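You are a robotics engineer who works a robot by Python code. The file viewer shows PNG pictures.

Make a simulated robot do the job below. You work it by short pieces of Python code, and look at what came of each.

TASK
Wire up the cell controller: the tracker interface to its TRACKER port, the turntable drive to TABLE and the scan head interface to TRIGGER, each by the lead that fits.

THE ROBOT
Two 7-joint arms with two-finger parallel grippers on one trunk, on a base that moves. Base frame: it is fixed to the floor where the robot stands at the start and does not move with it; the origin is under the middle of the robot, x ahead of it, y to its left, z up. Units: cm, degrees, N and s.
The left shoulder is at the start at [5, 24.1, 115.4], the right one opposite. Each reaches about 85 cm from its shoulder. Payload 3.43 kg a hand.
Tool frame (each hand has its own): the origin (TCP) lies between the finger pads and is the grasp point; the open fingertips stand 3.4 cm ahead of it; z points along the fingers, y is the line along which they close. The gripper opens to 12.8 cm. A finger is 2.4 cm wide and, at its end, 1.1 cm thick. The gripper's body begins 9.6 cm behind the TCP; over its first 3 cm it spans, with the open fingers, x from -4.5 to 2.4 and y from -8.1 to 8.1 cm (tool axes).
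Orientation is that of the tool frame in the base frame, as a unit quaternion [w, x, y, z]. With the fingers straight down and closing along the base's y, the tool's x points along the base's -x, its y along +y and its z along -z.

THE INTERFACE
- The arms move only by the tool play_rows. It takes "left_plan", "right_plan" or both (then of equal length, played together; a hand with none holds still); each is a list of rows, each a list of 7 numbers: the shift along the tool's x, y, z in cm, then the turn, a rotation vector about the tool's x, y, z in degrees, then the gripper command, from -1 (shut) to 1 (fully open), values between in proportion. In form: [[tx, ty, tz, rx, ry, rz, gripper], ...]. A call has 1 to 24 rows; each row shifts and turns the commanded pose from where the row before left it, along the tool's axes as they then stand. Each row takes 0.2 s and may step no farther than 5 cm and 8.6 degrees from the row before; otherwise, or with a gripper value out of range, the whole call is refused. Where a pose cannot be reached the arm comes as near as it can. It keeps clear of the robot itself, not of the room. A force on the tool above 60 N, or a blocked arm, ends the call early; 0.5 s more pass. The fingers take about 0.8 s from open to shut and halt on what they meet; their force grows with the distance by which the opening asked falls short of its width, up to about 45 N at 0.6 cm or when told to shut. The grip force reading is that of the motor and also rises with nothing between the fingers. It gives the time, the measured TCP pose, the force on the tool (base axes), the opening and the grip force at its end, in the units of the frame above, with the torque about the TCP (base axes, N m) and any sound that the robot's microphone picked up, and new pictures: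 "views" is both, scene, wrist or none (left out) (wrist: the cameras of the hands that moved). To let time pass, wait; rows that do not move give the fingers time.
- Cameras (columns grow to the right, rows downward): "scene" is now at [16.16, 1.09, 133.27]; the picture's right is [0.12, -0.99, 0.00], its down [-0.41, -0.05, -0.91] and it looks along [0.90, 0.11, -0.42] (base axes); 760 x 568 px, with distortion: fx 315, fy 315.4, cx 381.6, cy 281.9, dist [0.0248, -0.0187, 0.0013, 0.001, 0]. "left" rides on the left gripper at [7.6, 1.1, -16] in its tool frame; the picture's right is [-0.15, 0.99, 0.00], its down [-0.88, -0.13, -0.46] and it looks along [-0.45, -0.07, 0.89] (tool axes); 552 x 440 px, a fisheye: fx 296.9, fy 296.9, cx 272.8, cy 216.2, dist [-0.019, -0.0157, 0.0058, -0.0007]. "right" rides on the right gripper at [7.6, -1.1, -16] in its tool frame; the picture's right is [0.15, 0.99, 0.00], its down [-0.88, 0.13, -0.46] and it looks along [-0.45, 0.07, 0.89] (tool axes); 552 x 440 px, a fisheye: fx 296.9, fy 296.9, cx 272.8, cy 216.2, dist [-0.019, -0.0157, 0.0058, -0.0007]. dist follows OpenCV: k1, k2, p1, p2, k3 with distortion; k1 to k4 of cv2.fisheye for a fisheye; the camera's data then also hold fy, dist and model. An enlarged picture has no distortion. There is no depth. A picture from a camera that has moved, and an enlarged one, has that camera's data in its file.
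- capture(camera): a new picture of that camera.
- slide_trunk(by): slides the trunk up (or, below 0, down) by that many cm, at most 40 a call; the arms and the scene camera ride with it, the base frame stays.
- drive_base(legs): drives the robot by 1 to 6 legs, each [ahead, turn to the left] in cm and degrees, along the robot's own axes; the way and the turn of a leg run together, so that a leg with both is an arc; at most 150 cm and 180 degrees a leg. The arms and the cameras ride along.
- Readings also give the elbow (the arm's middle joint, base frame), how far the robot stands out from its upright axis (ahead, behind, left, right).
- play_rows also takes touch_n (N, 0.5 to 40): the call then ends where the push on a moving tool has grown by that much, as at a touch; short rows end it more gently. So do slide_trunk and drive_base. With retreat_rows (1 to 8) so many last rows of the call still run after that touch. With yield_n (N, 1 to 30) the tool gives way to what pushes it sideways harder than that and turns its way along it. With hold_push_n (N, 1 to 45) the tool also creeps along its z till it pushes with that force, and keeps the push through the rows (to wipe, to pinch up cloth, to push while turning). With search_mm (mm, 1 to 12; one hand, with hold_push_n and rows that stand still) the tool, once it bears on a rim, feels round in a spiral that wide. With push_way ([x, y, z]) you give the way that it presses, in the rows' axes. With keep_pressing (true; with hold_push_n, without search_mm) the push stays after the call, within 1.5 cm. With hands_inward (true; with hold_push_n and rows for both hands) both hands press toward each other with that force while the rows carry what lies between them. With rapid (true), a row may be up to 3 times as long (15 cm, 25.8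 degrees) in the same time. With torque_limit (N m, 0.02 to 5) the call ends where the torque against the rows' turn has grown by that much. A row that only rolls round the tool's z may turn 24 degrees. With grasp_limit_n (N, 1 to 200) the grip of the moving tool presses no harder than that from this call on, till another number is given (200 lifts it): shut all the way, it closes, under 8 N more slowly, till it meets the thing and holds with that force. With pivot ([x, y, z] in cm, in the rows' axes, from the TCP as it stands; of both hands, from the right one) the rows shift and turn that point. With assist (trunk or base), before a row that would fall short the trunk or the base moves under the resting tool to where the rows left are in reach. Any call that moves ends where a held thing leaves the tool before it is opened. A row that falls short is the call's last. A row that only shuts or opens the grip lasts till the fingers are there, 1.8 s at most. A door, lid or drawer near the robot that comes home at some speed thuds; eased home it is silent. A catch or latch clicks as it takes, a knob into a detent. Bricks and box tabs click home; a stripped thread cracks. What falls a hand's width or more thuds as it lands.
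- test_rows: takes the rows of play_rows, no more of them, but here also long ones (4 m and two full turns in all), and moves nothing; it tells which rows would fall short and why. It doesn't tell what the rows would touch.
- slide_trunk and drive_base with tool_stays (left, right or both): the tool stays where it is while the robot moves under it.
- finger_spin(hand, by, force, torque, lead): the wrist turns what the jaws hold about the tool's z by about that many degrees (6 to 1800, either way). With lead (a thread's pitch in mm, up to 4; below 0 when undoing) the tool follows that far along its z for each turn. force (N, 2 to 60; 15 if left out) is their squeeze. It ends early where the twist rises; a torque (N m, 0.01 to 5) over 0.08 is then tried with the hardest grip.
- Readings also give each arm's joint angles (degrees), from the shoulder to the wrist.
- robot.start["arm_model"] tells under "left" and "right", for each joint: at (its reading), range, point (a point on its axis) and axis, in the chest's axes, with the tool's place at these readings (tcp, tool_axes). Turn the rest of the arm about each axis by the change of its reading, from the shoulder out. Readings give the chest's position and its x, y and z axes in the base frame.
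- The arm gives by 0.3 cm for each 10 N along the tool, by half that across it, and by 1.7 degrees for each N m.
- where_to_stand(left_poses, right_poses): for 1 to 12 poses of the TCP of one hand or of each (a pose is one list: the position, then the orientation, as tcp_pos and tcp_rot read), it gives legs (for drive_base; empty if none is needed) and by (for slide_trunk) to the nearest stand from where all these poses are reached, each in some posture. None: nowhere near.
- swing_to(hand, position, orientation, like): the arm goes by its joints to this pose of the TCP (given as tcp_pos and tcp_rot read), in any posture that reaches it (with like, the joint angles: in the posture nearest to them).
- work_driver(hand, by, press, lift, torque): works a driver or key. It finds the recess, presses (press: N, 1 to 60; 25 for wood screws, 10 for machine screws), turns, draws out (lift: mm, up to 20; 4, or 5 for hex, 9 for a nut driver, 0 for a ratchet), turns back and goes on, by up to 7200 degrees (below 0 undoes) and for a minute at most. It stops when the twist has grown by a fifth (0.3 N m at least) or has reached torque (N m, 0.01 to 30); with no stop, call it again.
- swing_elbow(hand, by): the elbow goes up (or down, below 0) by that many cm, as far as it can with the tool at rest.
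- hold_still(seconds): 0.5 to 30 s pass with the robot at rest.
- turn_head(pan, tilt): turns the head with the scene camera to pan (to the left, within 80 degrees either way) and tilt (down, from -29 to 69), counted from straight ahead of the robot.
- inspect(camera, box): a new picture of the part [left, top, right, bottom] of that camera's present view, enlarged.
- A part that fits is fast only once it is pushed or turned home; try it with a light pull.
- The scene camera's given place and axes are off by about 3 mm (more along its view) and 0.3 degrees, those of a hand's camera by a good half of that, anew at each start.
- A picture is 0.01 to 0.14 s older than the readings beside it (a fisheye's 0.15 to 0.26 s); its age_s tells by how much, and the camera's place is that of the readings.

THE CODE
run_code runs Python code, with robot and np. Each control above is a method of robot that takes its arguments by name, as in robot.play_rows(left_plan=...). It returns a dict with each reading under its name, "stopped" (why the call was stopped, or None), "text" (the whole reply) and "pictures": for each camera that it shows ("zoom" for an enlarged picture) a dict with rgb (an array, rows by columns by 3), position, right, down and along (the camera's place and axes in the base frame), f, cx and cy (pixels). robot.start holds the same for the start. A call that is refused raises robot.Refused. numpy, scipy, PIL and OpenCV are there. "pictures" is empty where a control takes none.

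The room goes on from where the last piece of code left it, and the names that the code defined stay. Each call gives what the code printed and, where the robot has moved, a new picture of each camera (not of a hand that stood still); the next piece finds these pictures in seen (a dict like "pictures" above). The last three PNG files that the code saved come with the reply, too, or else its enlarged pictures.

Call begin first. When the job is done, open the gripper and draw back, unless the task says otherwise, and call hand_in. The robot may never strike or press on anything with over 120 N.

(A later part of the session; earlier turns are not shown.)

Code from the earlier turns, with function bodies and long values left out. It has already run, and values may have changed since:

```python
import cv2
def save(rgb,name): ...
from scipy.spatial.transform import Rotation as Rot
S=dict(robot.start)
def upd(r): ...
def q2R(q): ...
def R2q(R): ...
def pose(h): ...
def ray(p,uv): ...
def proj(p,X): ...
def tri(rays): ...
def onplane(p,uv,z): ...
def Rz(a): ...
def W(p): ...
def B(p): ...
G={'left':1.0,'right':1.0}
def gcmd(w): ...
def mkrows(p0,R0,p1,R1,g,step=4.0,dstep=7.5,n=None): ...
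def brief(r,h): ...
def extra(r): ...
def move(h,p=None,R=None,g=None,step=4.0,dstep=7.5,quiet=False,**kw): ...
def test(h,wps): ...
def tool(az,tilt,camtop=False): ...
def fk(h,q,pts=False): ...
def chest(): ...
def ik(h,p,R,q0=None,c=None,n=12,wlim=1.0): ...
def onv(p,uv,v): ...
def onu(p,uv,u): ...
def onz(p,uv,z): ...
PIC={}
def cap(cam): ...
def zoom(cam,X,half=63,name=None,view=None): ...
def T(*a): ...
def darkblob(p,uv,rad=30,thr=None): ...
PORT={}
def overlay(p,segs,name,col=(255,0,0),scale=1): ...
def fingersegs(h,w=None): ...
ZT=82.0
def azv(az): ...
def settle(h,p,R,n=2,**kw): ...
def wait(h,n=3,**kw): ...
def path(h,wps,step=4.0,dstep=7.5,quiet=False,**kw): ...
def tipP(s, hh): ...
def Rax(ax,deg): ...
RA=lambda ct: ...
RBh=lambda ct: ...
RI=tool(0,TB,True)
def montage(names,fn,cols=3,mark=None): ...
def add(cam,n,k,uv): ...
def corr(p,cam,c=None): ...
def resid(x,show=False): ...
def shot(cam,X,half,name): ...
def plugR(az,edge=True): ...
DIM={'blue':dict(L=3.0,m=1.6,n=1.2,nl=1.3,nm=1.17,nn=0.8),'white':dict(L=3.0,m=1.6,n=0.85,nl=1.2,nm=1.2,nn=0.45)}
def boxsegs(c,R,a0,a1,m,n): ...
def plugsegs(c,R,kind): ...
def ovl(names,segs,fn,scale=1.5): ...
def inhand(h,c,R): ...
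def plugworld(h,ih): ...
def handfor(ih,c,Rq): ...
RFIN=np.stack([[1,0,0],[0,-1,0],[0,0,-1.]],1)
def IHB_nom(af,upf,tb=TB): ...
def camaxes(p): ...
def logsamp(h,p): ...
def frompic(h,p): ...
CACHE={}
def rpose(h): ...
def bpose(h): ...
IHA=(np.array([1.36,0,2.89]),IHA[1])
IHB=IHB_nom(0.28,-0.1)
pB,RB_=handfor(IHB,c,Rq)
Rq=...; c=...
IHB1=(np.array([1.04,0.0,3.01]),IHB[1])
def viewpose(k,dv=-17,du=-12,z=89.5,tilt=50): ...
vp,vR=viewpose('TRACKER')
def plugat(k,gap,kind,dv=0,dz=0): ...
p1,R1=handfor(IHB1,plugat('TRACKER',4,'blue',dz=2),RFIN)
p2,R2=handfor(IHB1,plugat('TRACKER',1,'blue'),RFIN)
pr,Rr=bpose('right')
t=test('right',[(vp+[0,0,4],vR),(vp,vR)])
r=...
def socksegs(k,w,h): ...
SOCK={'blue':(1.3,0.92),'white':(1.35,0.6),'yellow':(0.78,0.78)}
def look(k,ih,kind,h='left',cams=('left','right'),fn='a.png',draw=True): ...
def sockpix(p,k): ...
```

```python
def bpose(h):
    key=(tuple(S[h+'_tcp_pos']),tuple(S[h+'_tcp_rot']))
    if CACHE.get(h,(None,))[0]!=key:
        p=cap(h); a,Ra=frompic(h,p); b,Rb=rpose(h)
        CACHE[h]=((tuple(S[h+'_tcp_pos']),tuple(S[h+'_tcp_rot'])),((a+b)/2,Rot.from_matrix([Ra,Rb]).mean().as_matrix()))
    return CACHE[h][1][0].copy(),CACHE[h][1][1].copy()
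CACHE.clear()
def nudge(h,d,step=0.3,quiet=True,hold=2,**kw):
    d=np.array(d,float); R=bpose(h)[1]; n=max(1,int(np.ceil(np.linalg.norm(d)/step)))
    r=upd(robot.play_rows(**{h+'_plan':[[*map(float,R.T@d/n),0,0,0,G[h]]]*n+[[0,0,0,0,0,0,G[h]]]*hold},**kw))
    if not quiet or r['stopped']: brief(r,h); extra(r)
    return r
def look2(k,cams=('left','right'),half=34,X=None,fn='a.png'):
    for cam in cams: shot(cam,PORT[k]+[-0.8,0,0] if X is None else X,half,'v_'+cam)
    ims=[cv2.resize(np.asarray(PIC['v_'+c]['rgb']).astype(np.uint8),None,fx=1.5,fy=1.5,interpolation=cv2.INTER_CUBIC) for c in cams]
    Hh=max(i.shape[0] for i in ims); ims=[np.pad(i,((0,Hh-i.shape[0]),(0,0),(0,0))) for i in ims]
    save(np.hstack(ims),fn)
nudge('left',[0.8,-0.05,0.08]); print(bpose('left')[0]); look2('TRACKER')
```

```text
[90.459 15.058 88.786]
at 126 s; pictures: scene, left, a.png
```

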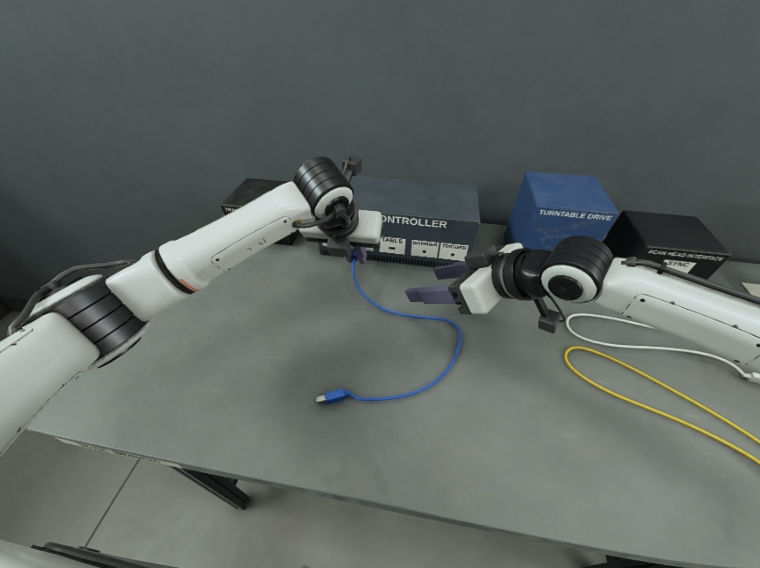

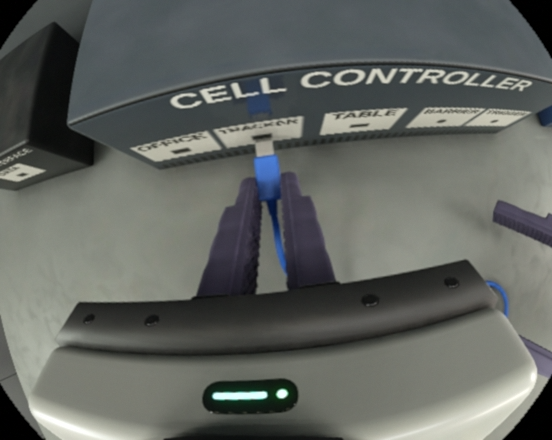

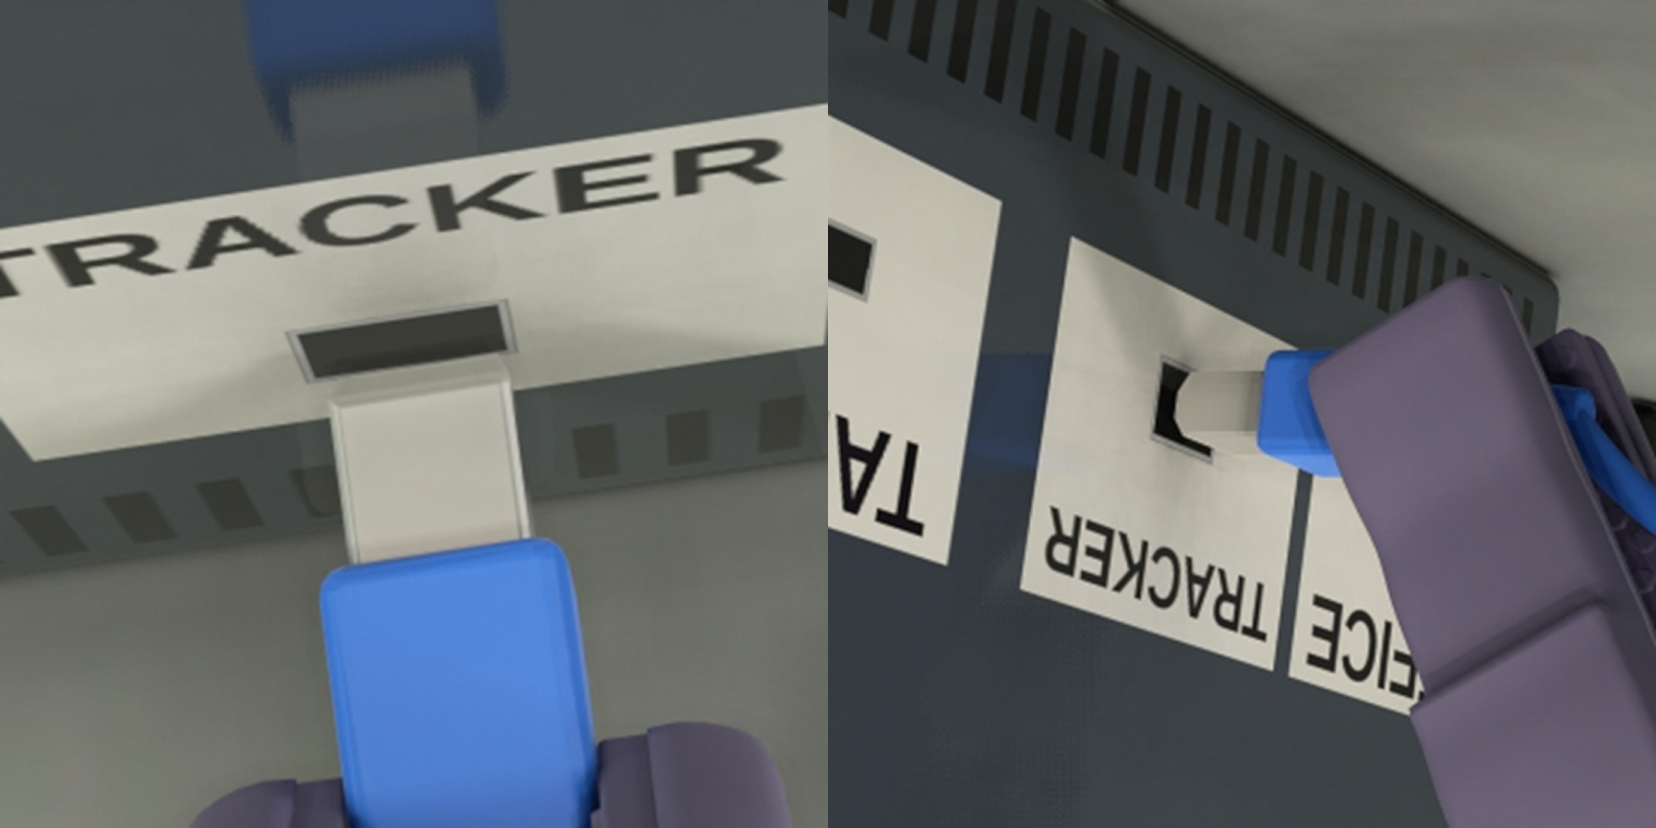

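```python
nudge('left',[0,0.04,-0.02],hold=1)
u0=bpose('left')[0]
r=nudge('left',[1.6,0,0],step=0.1,quiet=False,hold=2,touch_n=6); print(bpose('left')[0]-u0)
look2('TRACKER')
```

```text
left t 130.0 pos [91.4  15.15 88.81] z [ 0.498 -0.001 -0.867] x [0.867 0.008 0.498] F [-1.2  0.  -0.6] open 1.46 gf 39.8 J [62.1, 25.1, -57.8, 83.0, -139.8, 83.6, 46.3] stopped: stopped in row 14 (left hand): the force on the tool changed by as much as was asked; the commanded pose now lies on the row's line, as far along as the tool got
   >> left joints allow a turn about the tool's z of: [240.0, -140.0]
   >> stopped in row 14 (left hand): the force on the tool changed by as much as was asked; the commanded pose now lies on the row's line, as far along as the tool got
[0.949 0.062 0.044]
at 130 s; pictures: scene, left, a.png
```

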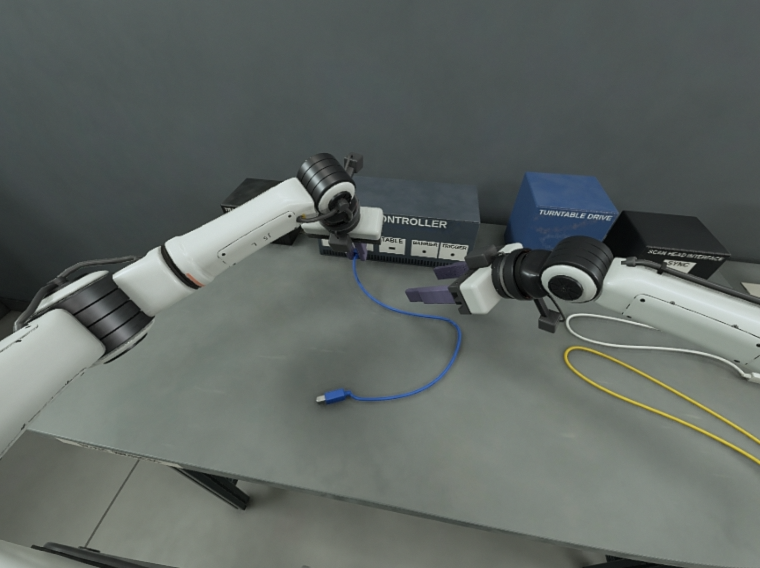

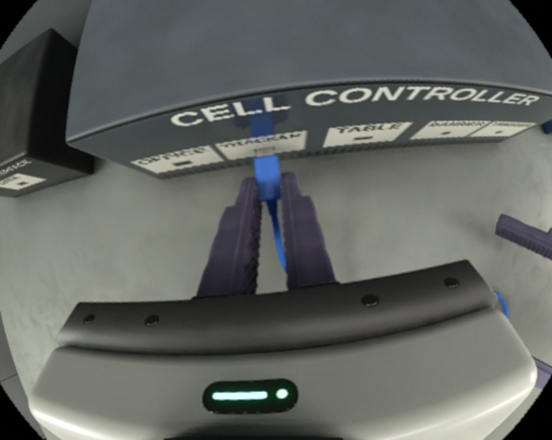

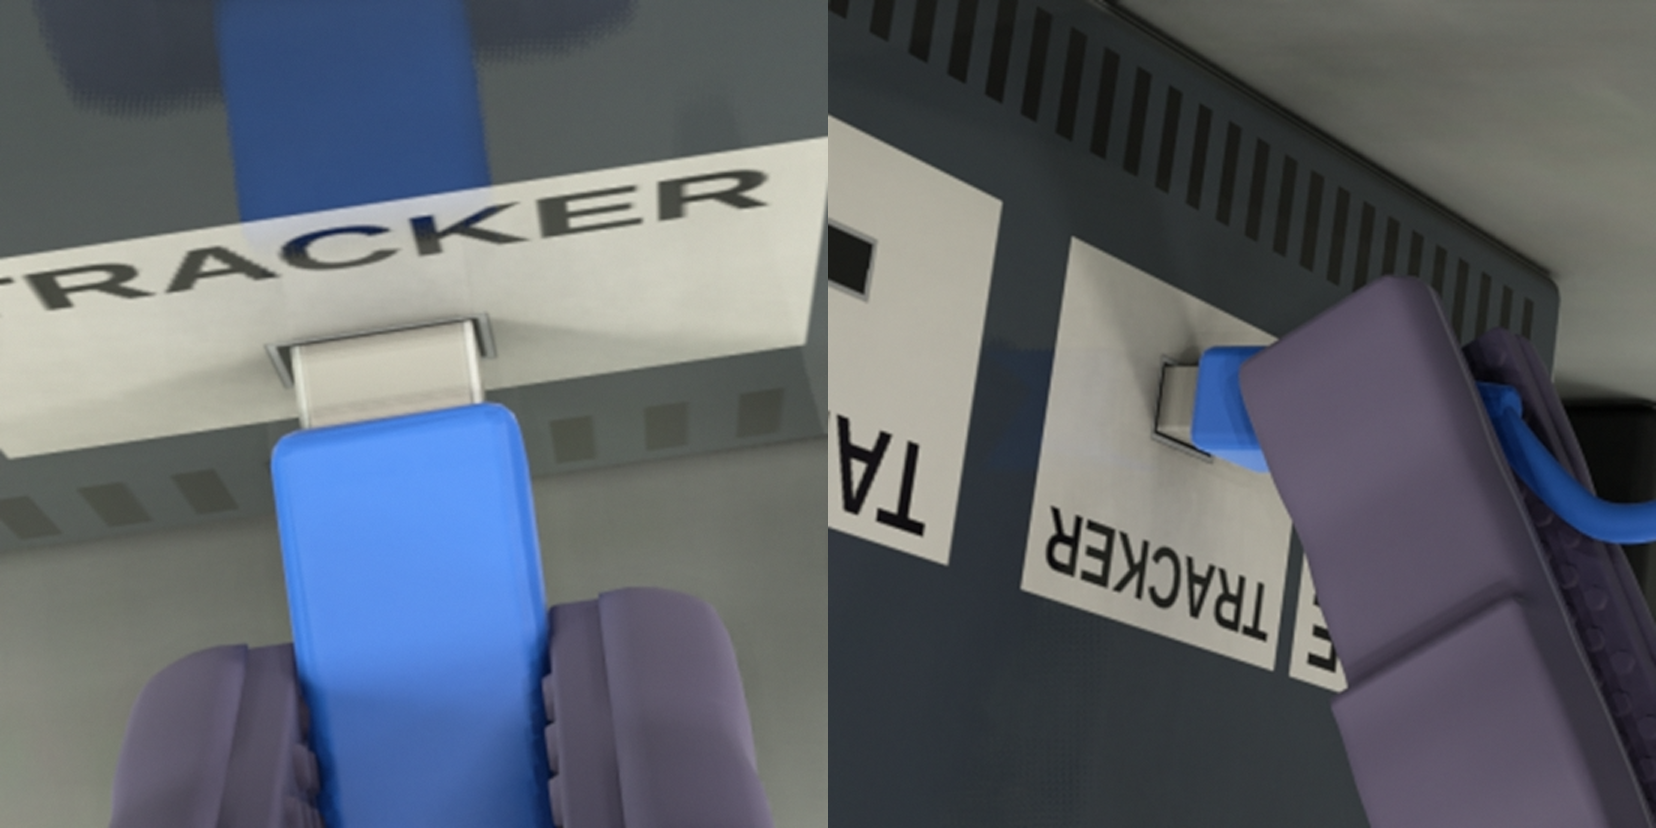

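```python
def meanF(r,h): 
    return B(r.get(h+'_mean force',r[h+'_wrist_force']))
def sounds(r): return [l for l in r['text'].split('\n') if any(w in l.lower() for w in('sound','click','heard','thud','snap'))]
def pushsteps(h,d,n,fmax):
    for i in range(n):
        r=nudge(h,d,hold=3); F=meanF(r,h); print(i,bpose(h)[0].round(2),'F',F.round(1),'open',S[h+'_opening'],sounds(r),r['stopped'])
        if abs(F[0])>fmax or r['stopped']: break
    return r
r=pushsteps('left',[0.15,0,0],10,20)
look2('TRACKER')
```

```text
0 [91.37 15.14 88.81] F [-5.1  2.   1. ] open 1.46 [] None
1 [91.44 15.04 88.8 ] F [-8.5  2.2  2.3] open 1.46 [] None
2 [91.6  15.14 88.79] F [-10.4   1.4   2.3] open 1.46 [] None
3 [91.62 15.13 88.8 ] F [-11.4   1.6   2. ] open 1.46 [] None
4 [91.79 15.13 88.85] F [-9.8  2.6  1.2] open 1.46 [] None
5 [91.84 15.1  88.79] F [-9.7  1.7  1.4] open 1.46 ['heard: snap'] None
6 [91.97 15.12 88.86] F [-11.6   2.8   1.3] open 1.46 [] None
7 [91.96 15.13 88.82] F [-14.8   2.6   2.3] open 1.46 [] None
8 [91.9  15.07 88.91] F [-18.4   1.6   2.1] open 1.46 [] None
9 [91.98 15.11 88.87] F [-21.6   2.6   2.8] open 1.46 [] None
at 139 s; pictures: scene, left, a.png
```

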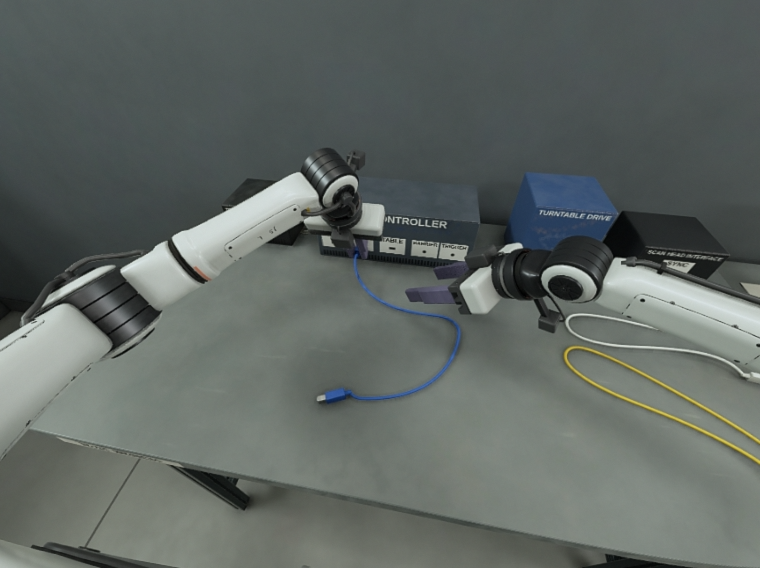

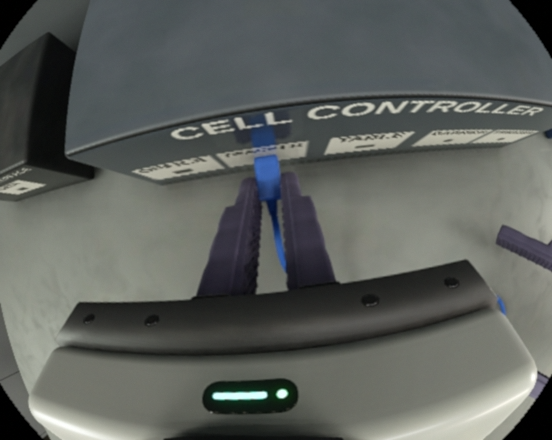

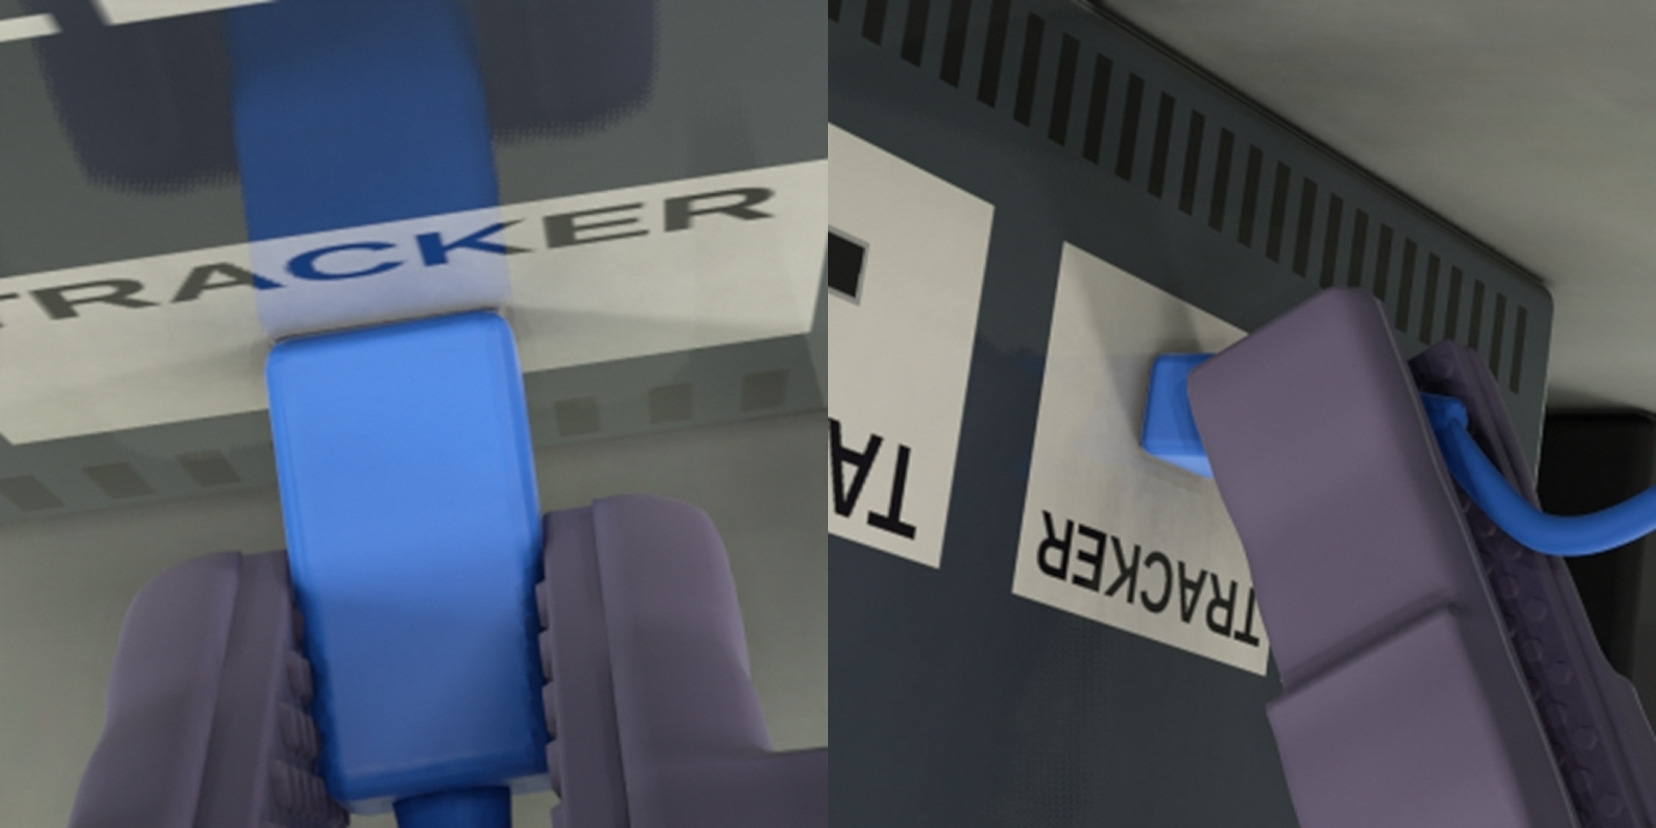

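```python
def pulltest(h,fp=3.5):
    r=wait(h,3); F=meanF(r,h)
    for i in range(10):
        st=-np.clip((fp+0.5-F[0])*0.025,0.05,0.35)
        r=nudge(h,[st,0,0],hold=3); F=meanF(r,h); print(i,round(st,2),bpose(h)[0].round(2),'F',F.round(1),sounds(r))
        if F[0]>fp: break
    r=nudge(h,[(F[0]+2)*0.035,0,0],hold=3); print('relaxed',meanF(r,h).round(1),bpose(h)[0].round(2),sounds(r))
pulltest('left')
def release(h,w=3.2,back=7):
    G[h]=gcmd(w); r=wait(h,1); r=wait(h,2); print(S[h+'_opening'],sounds(r))
    p,R=bpose(h); r=move(h,p-back*R[:,2],R,step=1.0); return r
release('left')
look2('TRACKER',half=46,X=PORT['TRACKER']+[-1.5,0,0])
```

```text
0 -0.35 [91.94 15.07 88.87] F [-14.2   1.4   1.8] []
1 -0.35 [91.97 15.16 88.75] F [-6.5  0.9  0.7] []
2 -0.26 [91.96 15.19 88.77] F [-2.5  1.1 -0. ] []
3 -0.16 [91.97 15.14 88.76] F [ 2.4  1.1 -0.3] []
4 -0.05 [92.   15.06 88.8 ] F [4.4 0.7 0.8] []
relaxed [-1.6  0.4  0.6] [91.96 15.1  88.77] []
3.15 []
left t 148.5 pos [88.61 15.1  94.86] z [ 0.497 -0.001 -0.868] x [0.868 0.008 0.497] F [-0.9  0.  -0.3] open 3.15 gf 0.1 J [65.9, 27.5, -55.4, 92.2, -135.8, 93.1, 49.1] stopped: None
   >> left joints allow a turn about the tool's z of: [240.0, -140.0]
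at 149 s; pictures: scene, left, a.png
```

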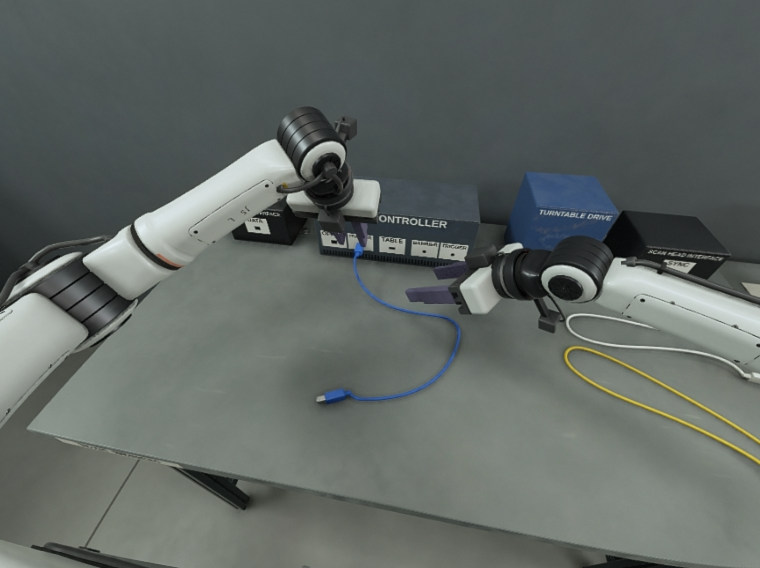

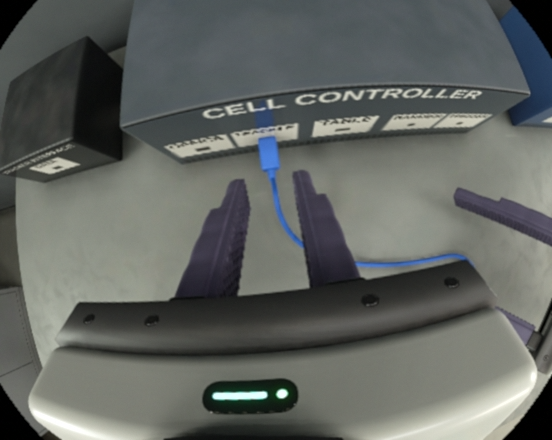

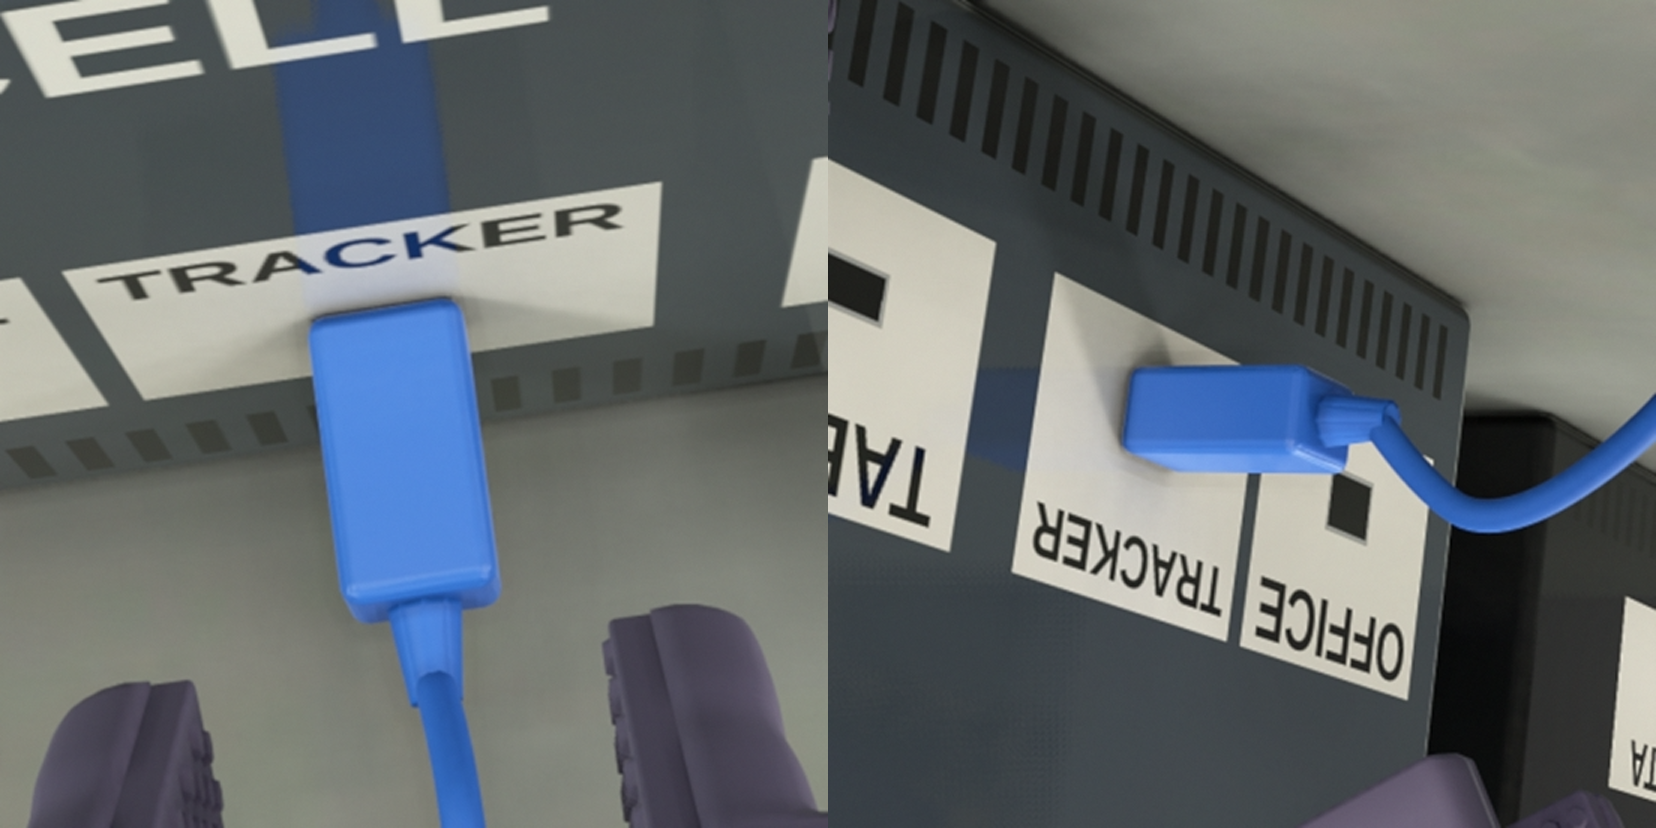

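```python
r=move('left',[80,38,100],RI)
v=corr(cap('scene'),'scene'); g=onz(v,(338,396),82.8); print(g)
shot('scene',g,40,'s1')
Rp=tool(110,0,False)
t=test('right',[([80,-2,95],vR),([g[0],g[1]+1,91],Rp)])
if 'every' in t['text']:
    r=path('right',[([80,-2,95],vR,gcmd(3.2)),([g[0],g[1]+1,91],Rp)]); wait('right',2)
    shot('right',g,46,'s2')
    ovl(['s1','s2'],plugsegs(g,plugR(110),'blue'),'a.png')
```

```text
left t 150.4 pos [80.15 38.11 99.97] z [ 0.504 -0.002 -0.864] x [ 0.864 -0.005  0.504] F [-1.1 -0.2 -0.5] open 3.15 gf 0.0 J [55.2, 67.9, -37.8, 108.8, -112.4, 86.5, 31.2] stopped: None
   >> left joints allow a turn about the tool's z of: [200.0, -160.0]
[63.344 11.696 82.8  ]
every row is in reach
right t 153.2 pos [63.08 12.77 90.91] z [ 0.002 -0.009 -1.   ] x [ 0.344 -0.939  0.009] F [ 0.5  0.  -0.2] open 3.17 gf 0.1 J [91.3, -9.9, -92.7, 83.5, 91.4, -87.7, -17.1] stopped: None
   >> right joints allow a turn about the tool's z of: [190.0, -150.0]
at 154 s; pictures: scene, right, left, a.png
```

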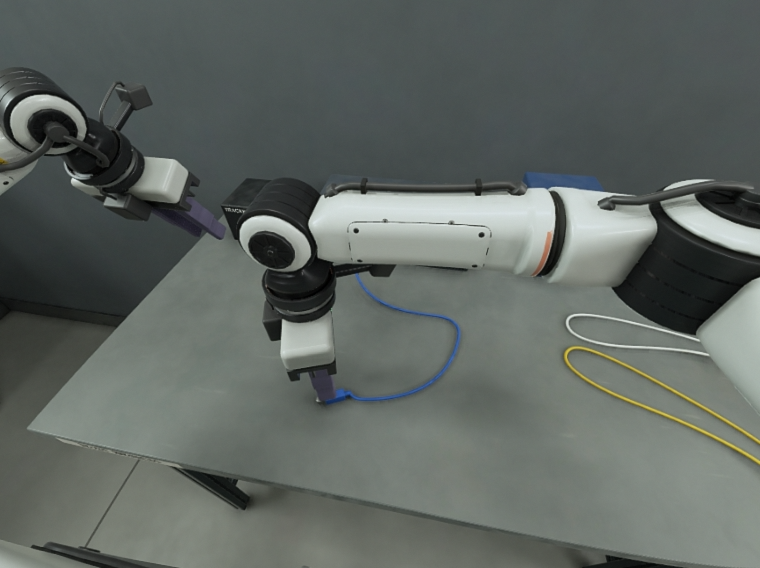

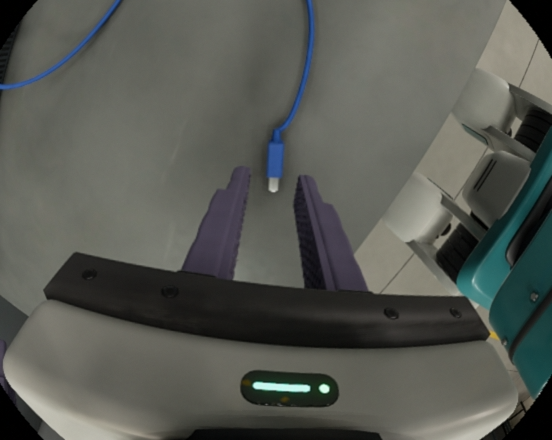

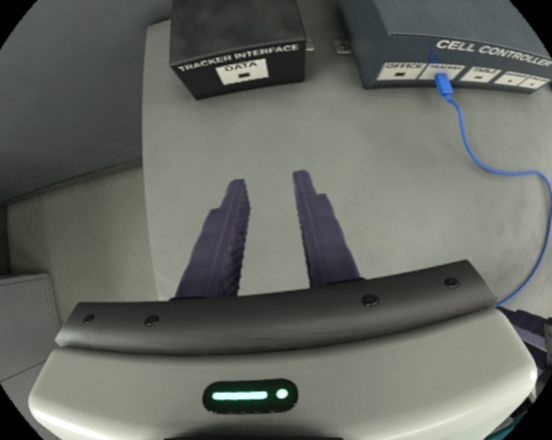

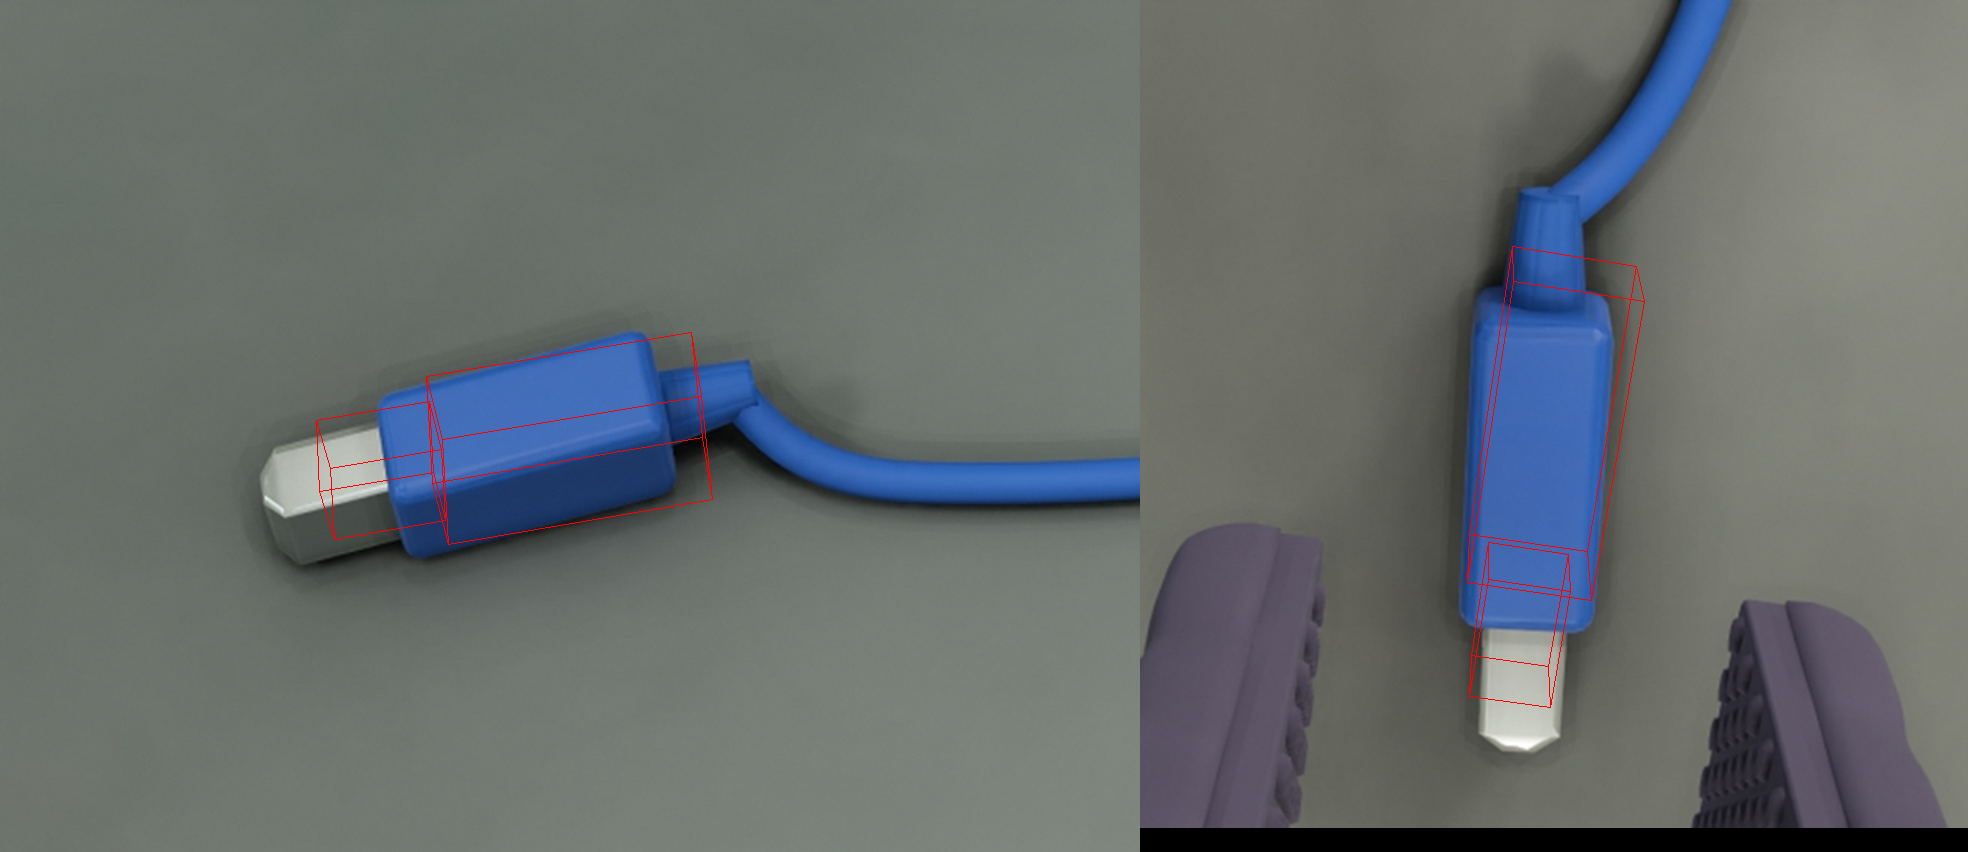

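```python
def un(uv,scale=1.5,ox=0): return ((uv[0]-ox+0.5)/scale-0.5,(uv[1]+0.5)/scale-0.5)
def topfit(obs,z):
    cs=[];azs=[]
    for n,rear,front,ox in obs:
        a=onz(PIC[n],un(rear,ox=ox),z);b=onz(PIC[n],un(front,ox=ox),z); cs.append((a+b)/2); azs.append(np.degrees(np.arctan2(*(b-a)[1::-1]))); print(n,cs[-1].round(2),round(azs[-1],1),'len',np.linalg.norm(b-a).round(2))
    return np.mean(cs,0),np.mean(azs)
c,az=topfit([('s1',(652,377),(390,445),0),('s2',(1545,325),(1527,629),1140)],83.45)
c[2]=82.75
def pick(h,c,az,ahead,ztip=0.3,force=30,R=None):
    Rp=tool(az,0,False) if R is None else R; tp=c+ahead*azv(az); z=ZT+ztip+3.4
    r=move(h,np.r_[tp[:2],z+2.2],Rp,step=1.5,quiet=True); settle(h,np.r_[tp[:2],z+2.2],Rp,n=1)
    r=move(h,np.r_[tp[:2],z],Rp,step=0.5,touch_n=5)
    if r['stopped']: return None
    G[h]=-1; r=wait(h,1,grasp_limit_n=force); r=wait(h,3); brief(r,h)
    ih=inhand(h,c,plugR(az)); print(ih[0])
    p,R=bpose(h); r=move(h,p+[0,0,5],R,step=1,quiet=True); wait(h,2)
    return ih
ih=pick('right',c,az,1.38)
IHA=(np.array([ih[0][0],0,ih[0][2]]),IHA[1])
c,Rq=plugworld('right',IHA)
shot('scene',c,45,'s1'); shot('right',c,46,'s2'); ovl(['s1','s2'],plugsegs(c,Rq,'blue'),'a.png')
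```

```text
s1 [63.27 12.15 83.45] 115.5 len 2.84
s2 [63.31 12.09 83.45] 115.7 len 2.92
settled right [62.72 13.29 87.91] err [ 0.03 -0.07  0.01] [-0.04  0.07 -0.12]
right t 156.5 pos [62.62 13.31 85.59] z [-0.001 -0.002 -1.   ] x [ 0.43  -0.903  0.001] F [-0.1 -0.4 -1.2] open 3.17 gf 0.1 J [86.3, -11.0, -97.9, 82.2, 87.4, -82.4, -22.2] stopped: None
   >> right joints allow a turn about the tool's z of: [190.0, -150.0]
right t 158.8 pos [62.78 13.29 85.55] z [-0.002  0.001 -1.   ] x [ 0.43  -0.903 -0.002] F [0.4 0.1 0.5] open 1.19 gf 25.9 J [86.2, -11.1, -97.9, 81.9, 87.4, -82.4, -22.4] stopped: None
[1.285 0.045 2.797]
at 161 s; pictures: scene, right, a.png
```

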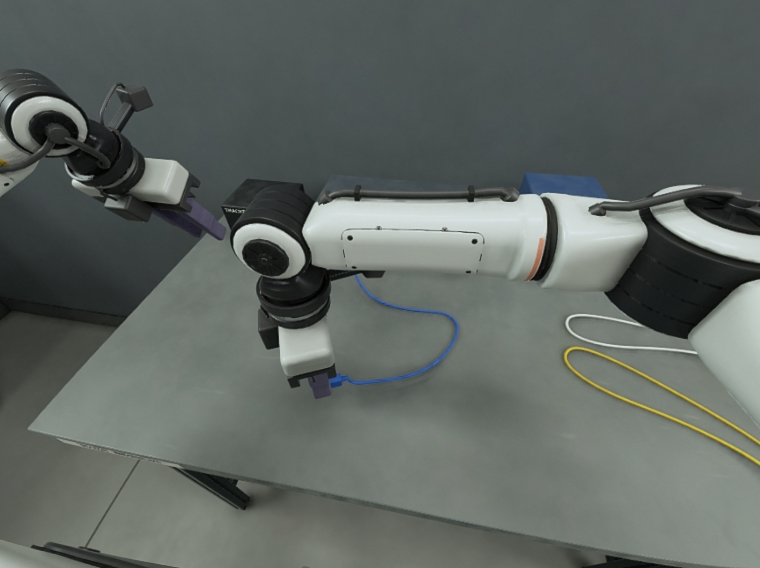

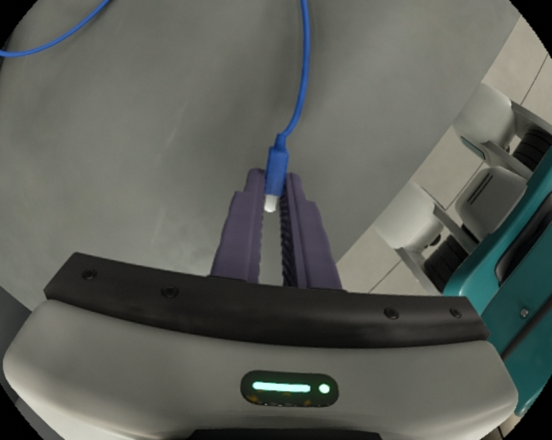

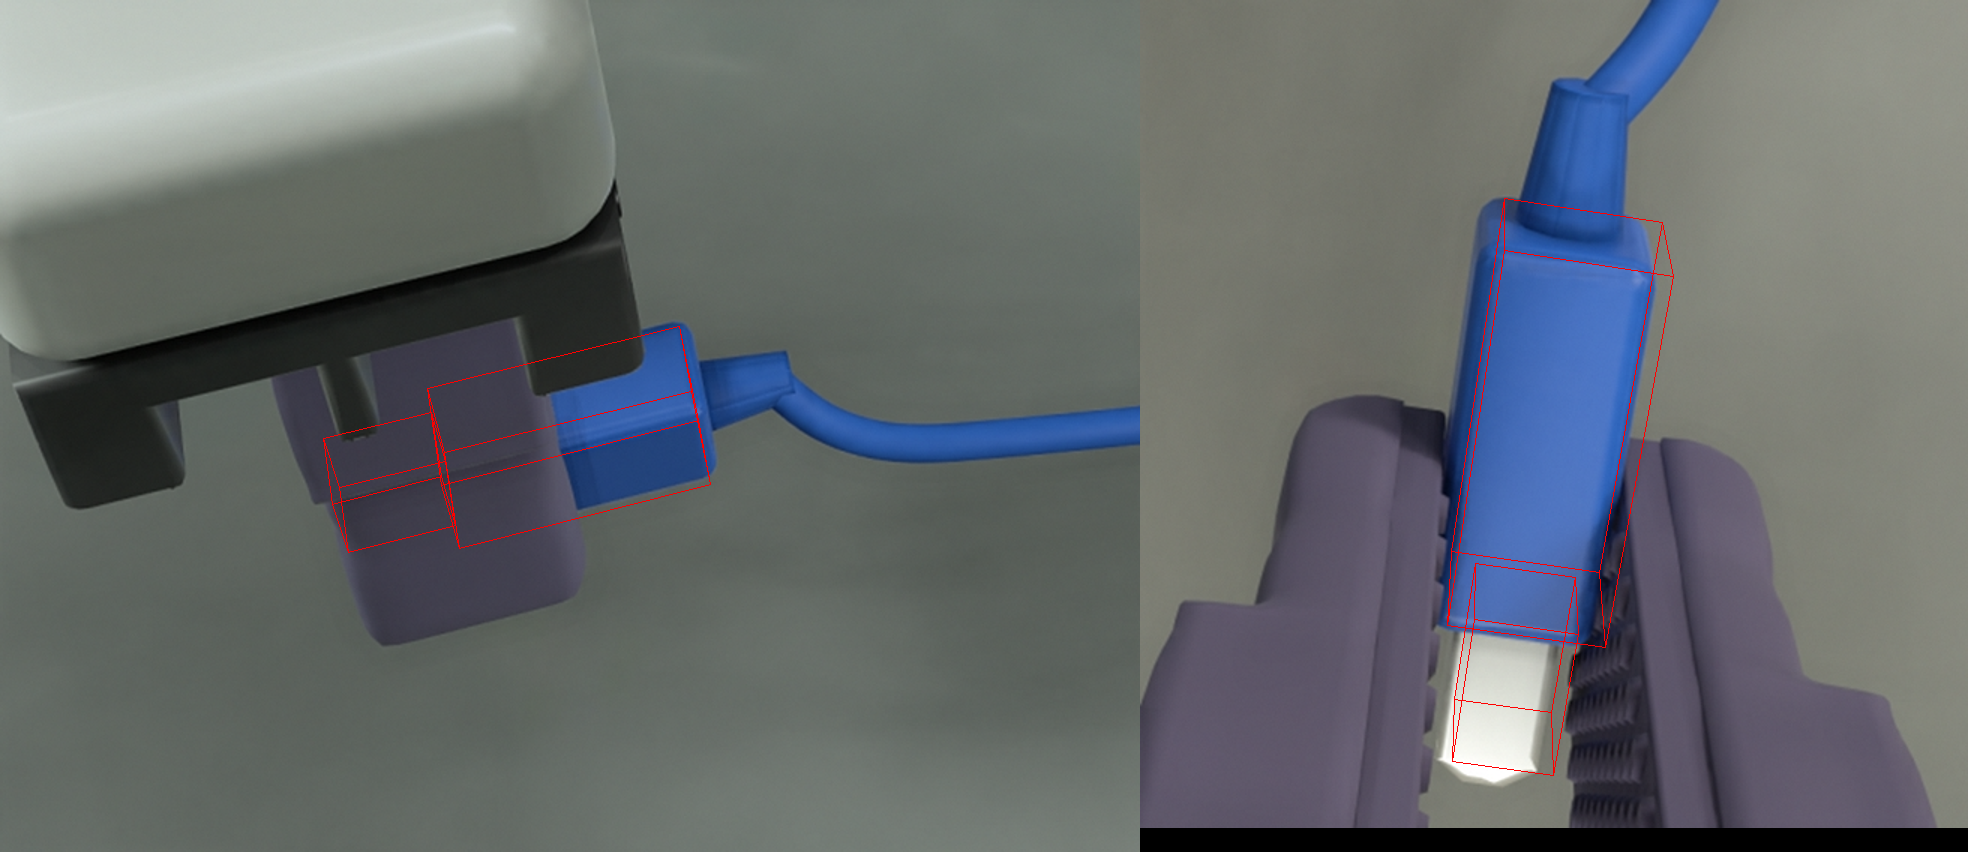

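```python
def to_handover(H,IHA,IHB,mids,wB):
    RH=Rax([1,0,0],45)@plugR(0); pA,RA_=handfor(IHA,H,RH)
    wp=[handfor(IHA,np.array(m[0],float),m[1]) for m in mids]+[(pA,RA_)]
    t=test('right',wp)
    if 'every' not in t['text']: return False
    r=path('right',wp,step=2.5,dstep=6); wait('right',2)
    if r['stopped']: return False
    c,Rq=plugworld('right',IHA); pB,RB_=handfor(IHB,c,Rq)
    t=test('left',[(pB-7*RB_[:,2],RB_),(pB,RB_)])
    if 'every' not in t['text']: return False
    r=move('left',pB-7*RB_[:,2],RB_,g=gcmd(wB)); 
    c,Rq=plugworld('right',IHA); pB,RB_=handfor(IHB,c,Rq)
    r=move('left',pB-3*RB_[:,2],RB_,step=1.5,quiet=True); wait('left',2)
    return True
def three(c,Rq,kind,fn='a.png'):
    shot('scene',c,45,'s1'); shot('right',c,46,'s2'); shot('left',c,46,'s3'); ovl(['s1','s2','s3'],plugsegs(c,Rq,kind) if kind else [],fn,1.0)
IHA=(np.array([1.3,0,2.82]),IHA[1]); IHB=IHB_nom(0.22,-0.1)
ok=to_handover(np.array([78,13,94.]),IHA,IHB,[([69,15,93],Rax(azv(60),20)@plugR(60))],3.2)
if ok:
    c,Rq=plugworld('right',IHA); three(c,Rq,'blue')
```

```text
every row is in reach
right t 165.3 pos [79.41 10.98 96.16] z [-0.001  0.713 -0.702] x [-1.    -0.004 -0.002] F [-0.5  0.2  0.9] open 1.19 gf 26.7 J [80.1, 14.8, -79.0, 75.4, 104.5, -57.5, 52.0] stopped: None
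   >> right joints allow a turn about the tool's z of: [140.0, -220.0]
every row is in reach
left t 167.4 pos [ 72.19  18.88 100.2 ] z [ 0.505 -0.603 -0.617] x [0.863 0.358 0.357] F [ 0.4  0.4 -0.6] open 3.15 gf 0.1 J [31.8, 74.0, -27.1, 130.5, -94.5, 51.2, 60.3] stopped: None
   >> left joints allow a turn about the tool's z of: [230.0, -110.0]
at 169 s; pictures: scene, right, left, a.png
```

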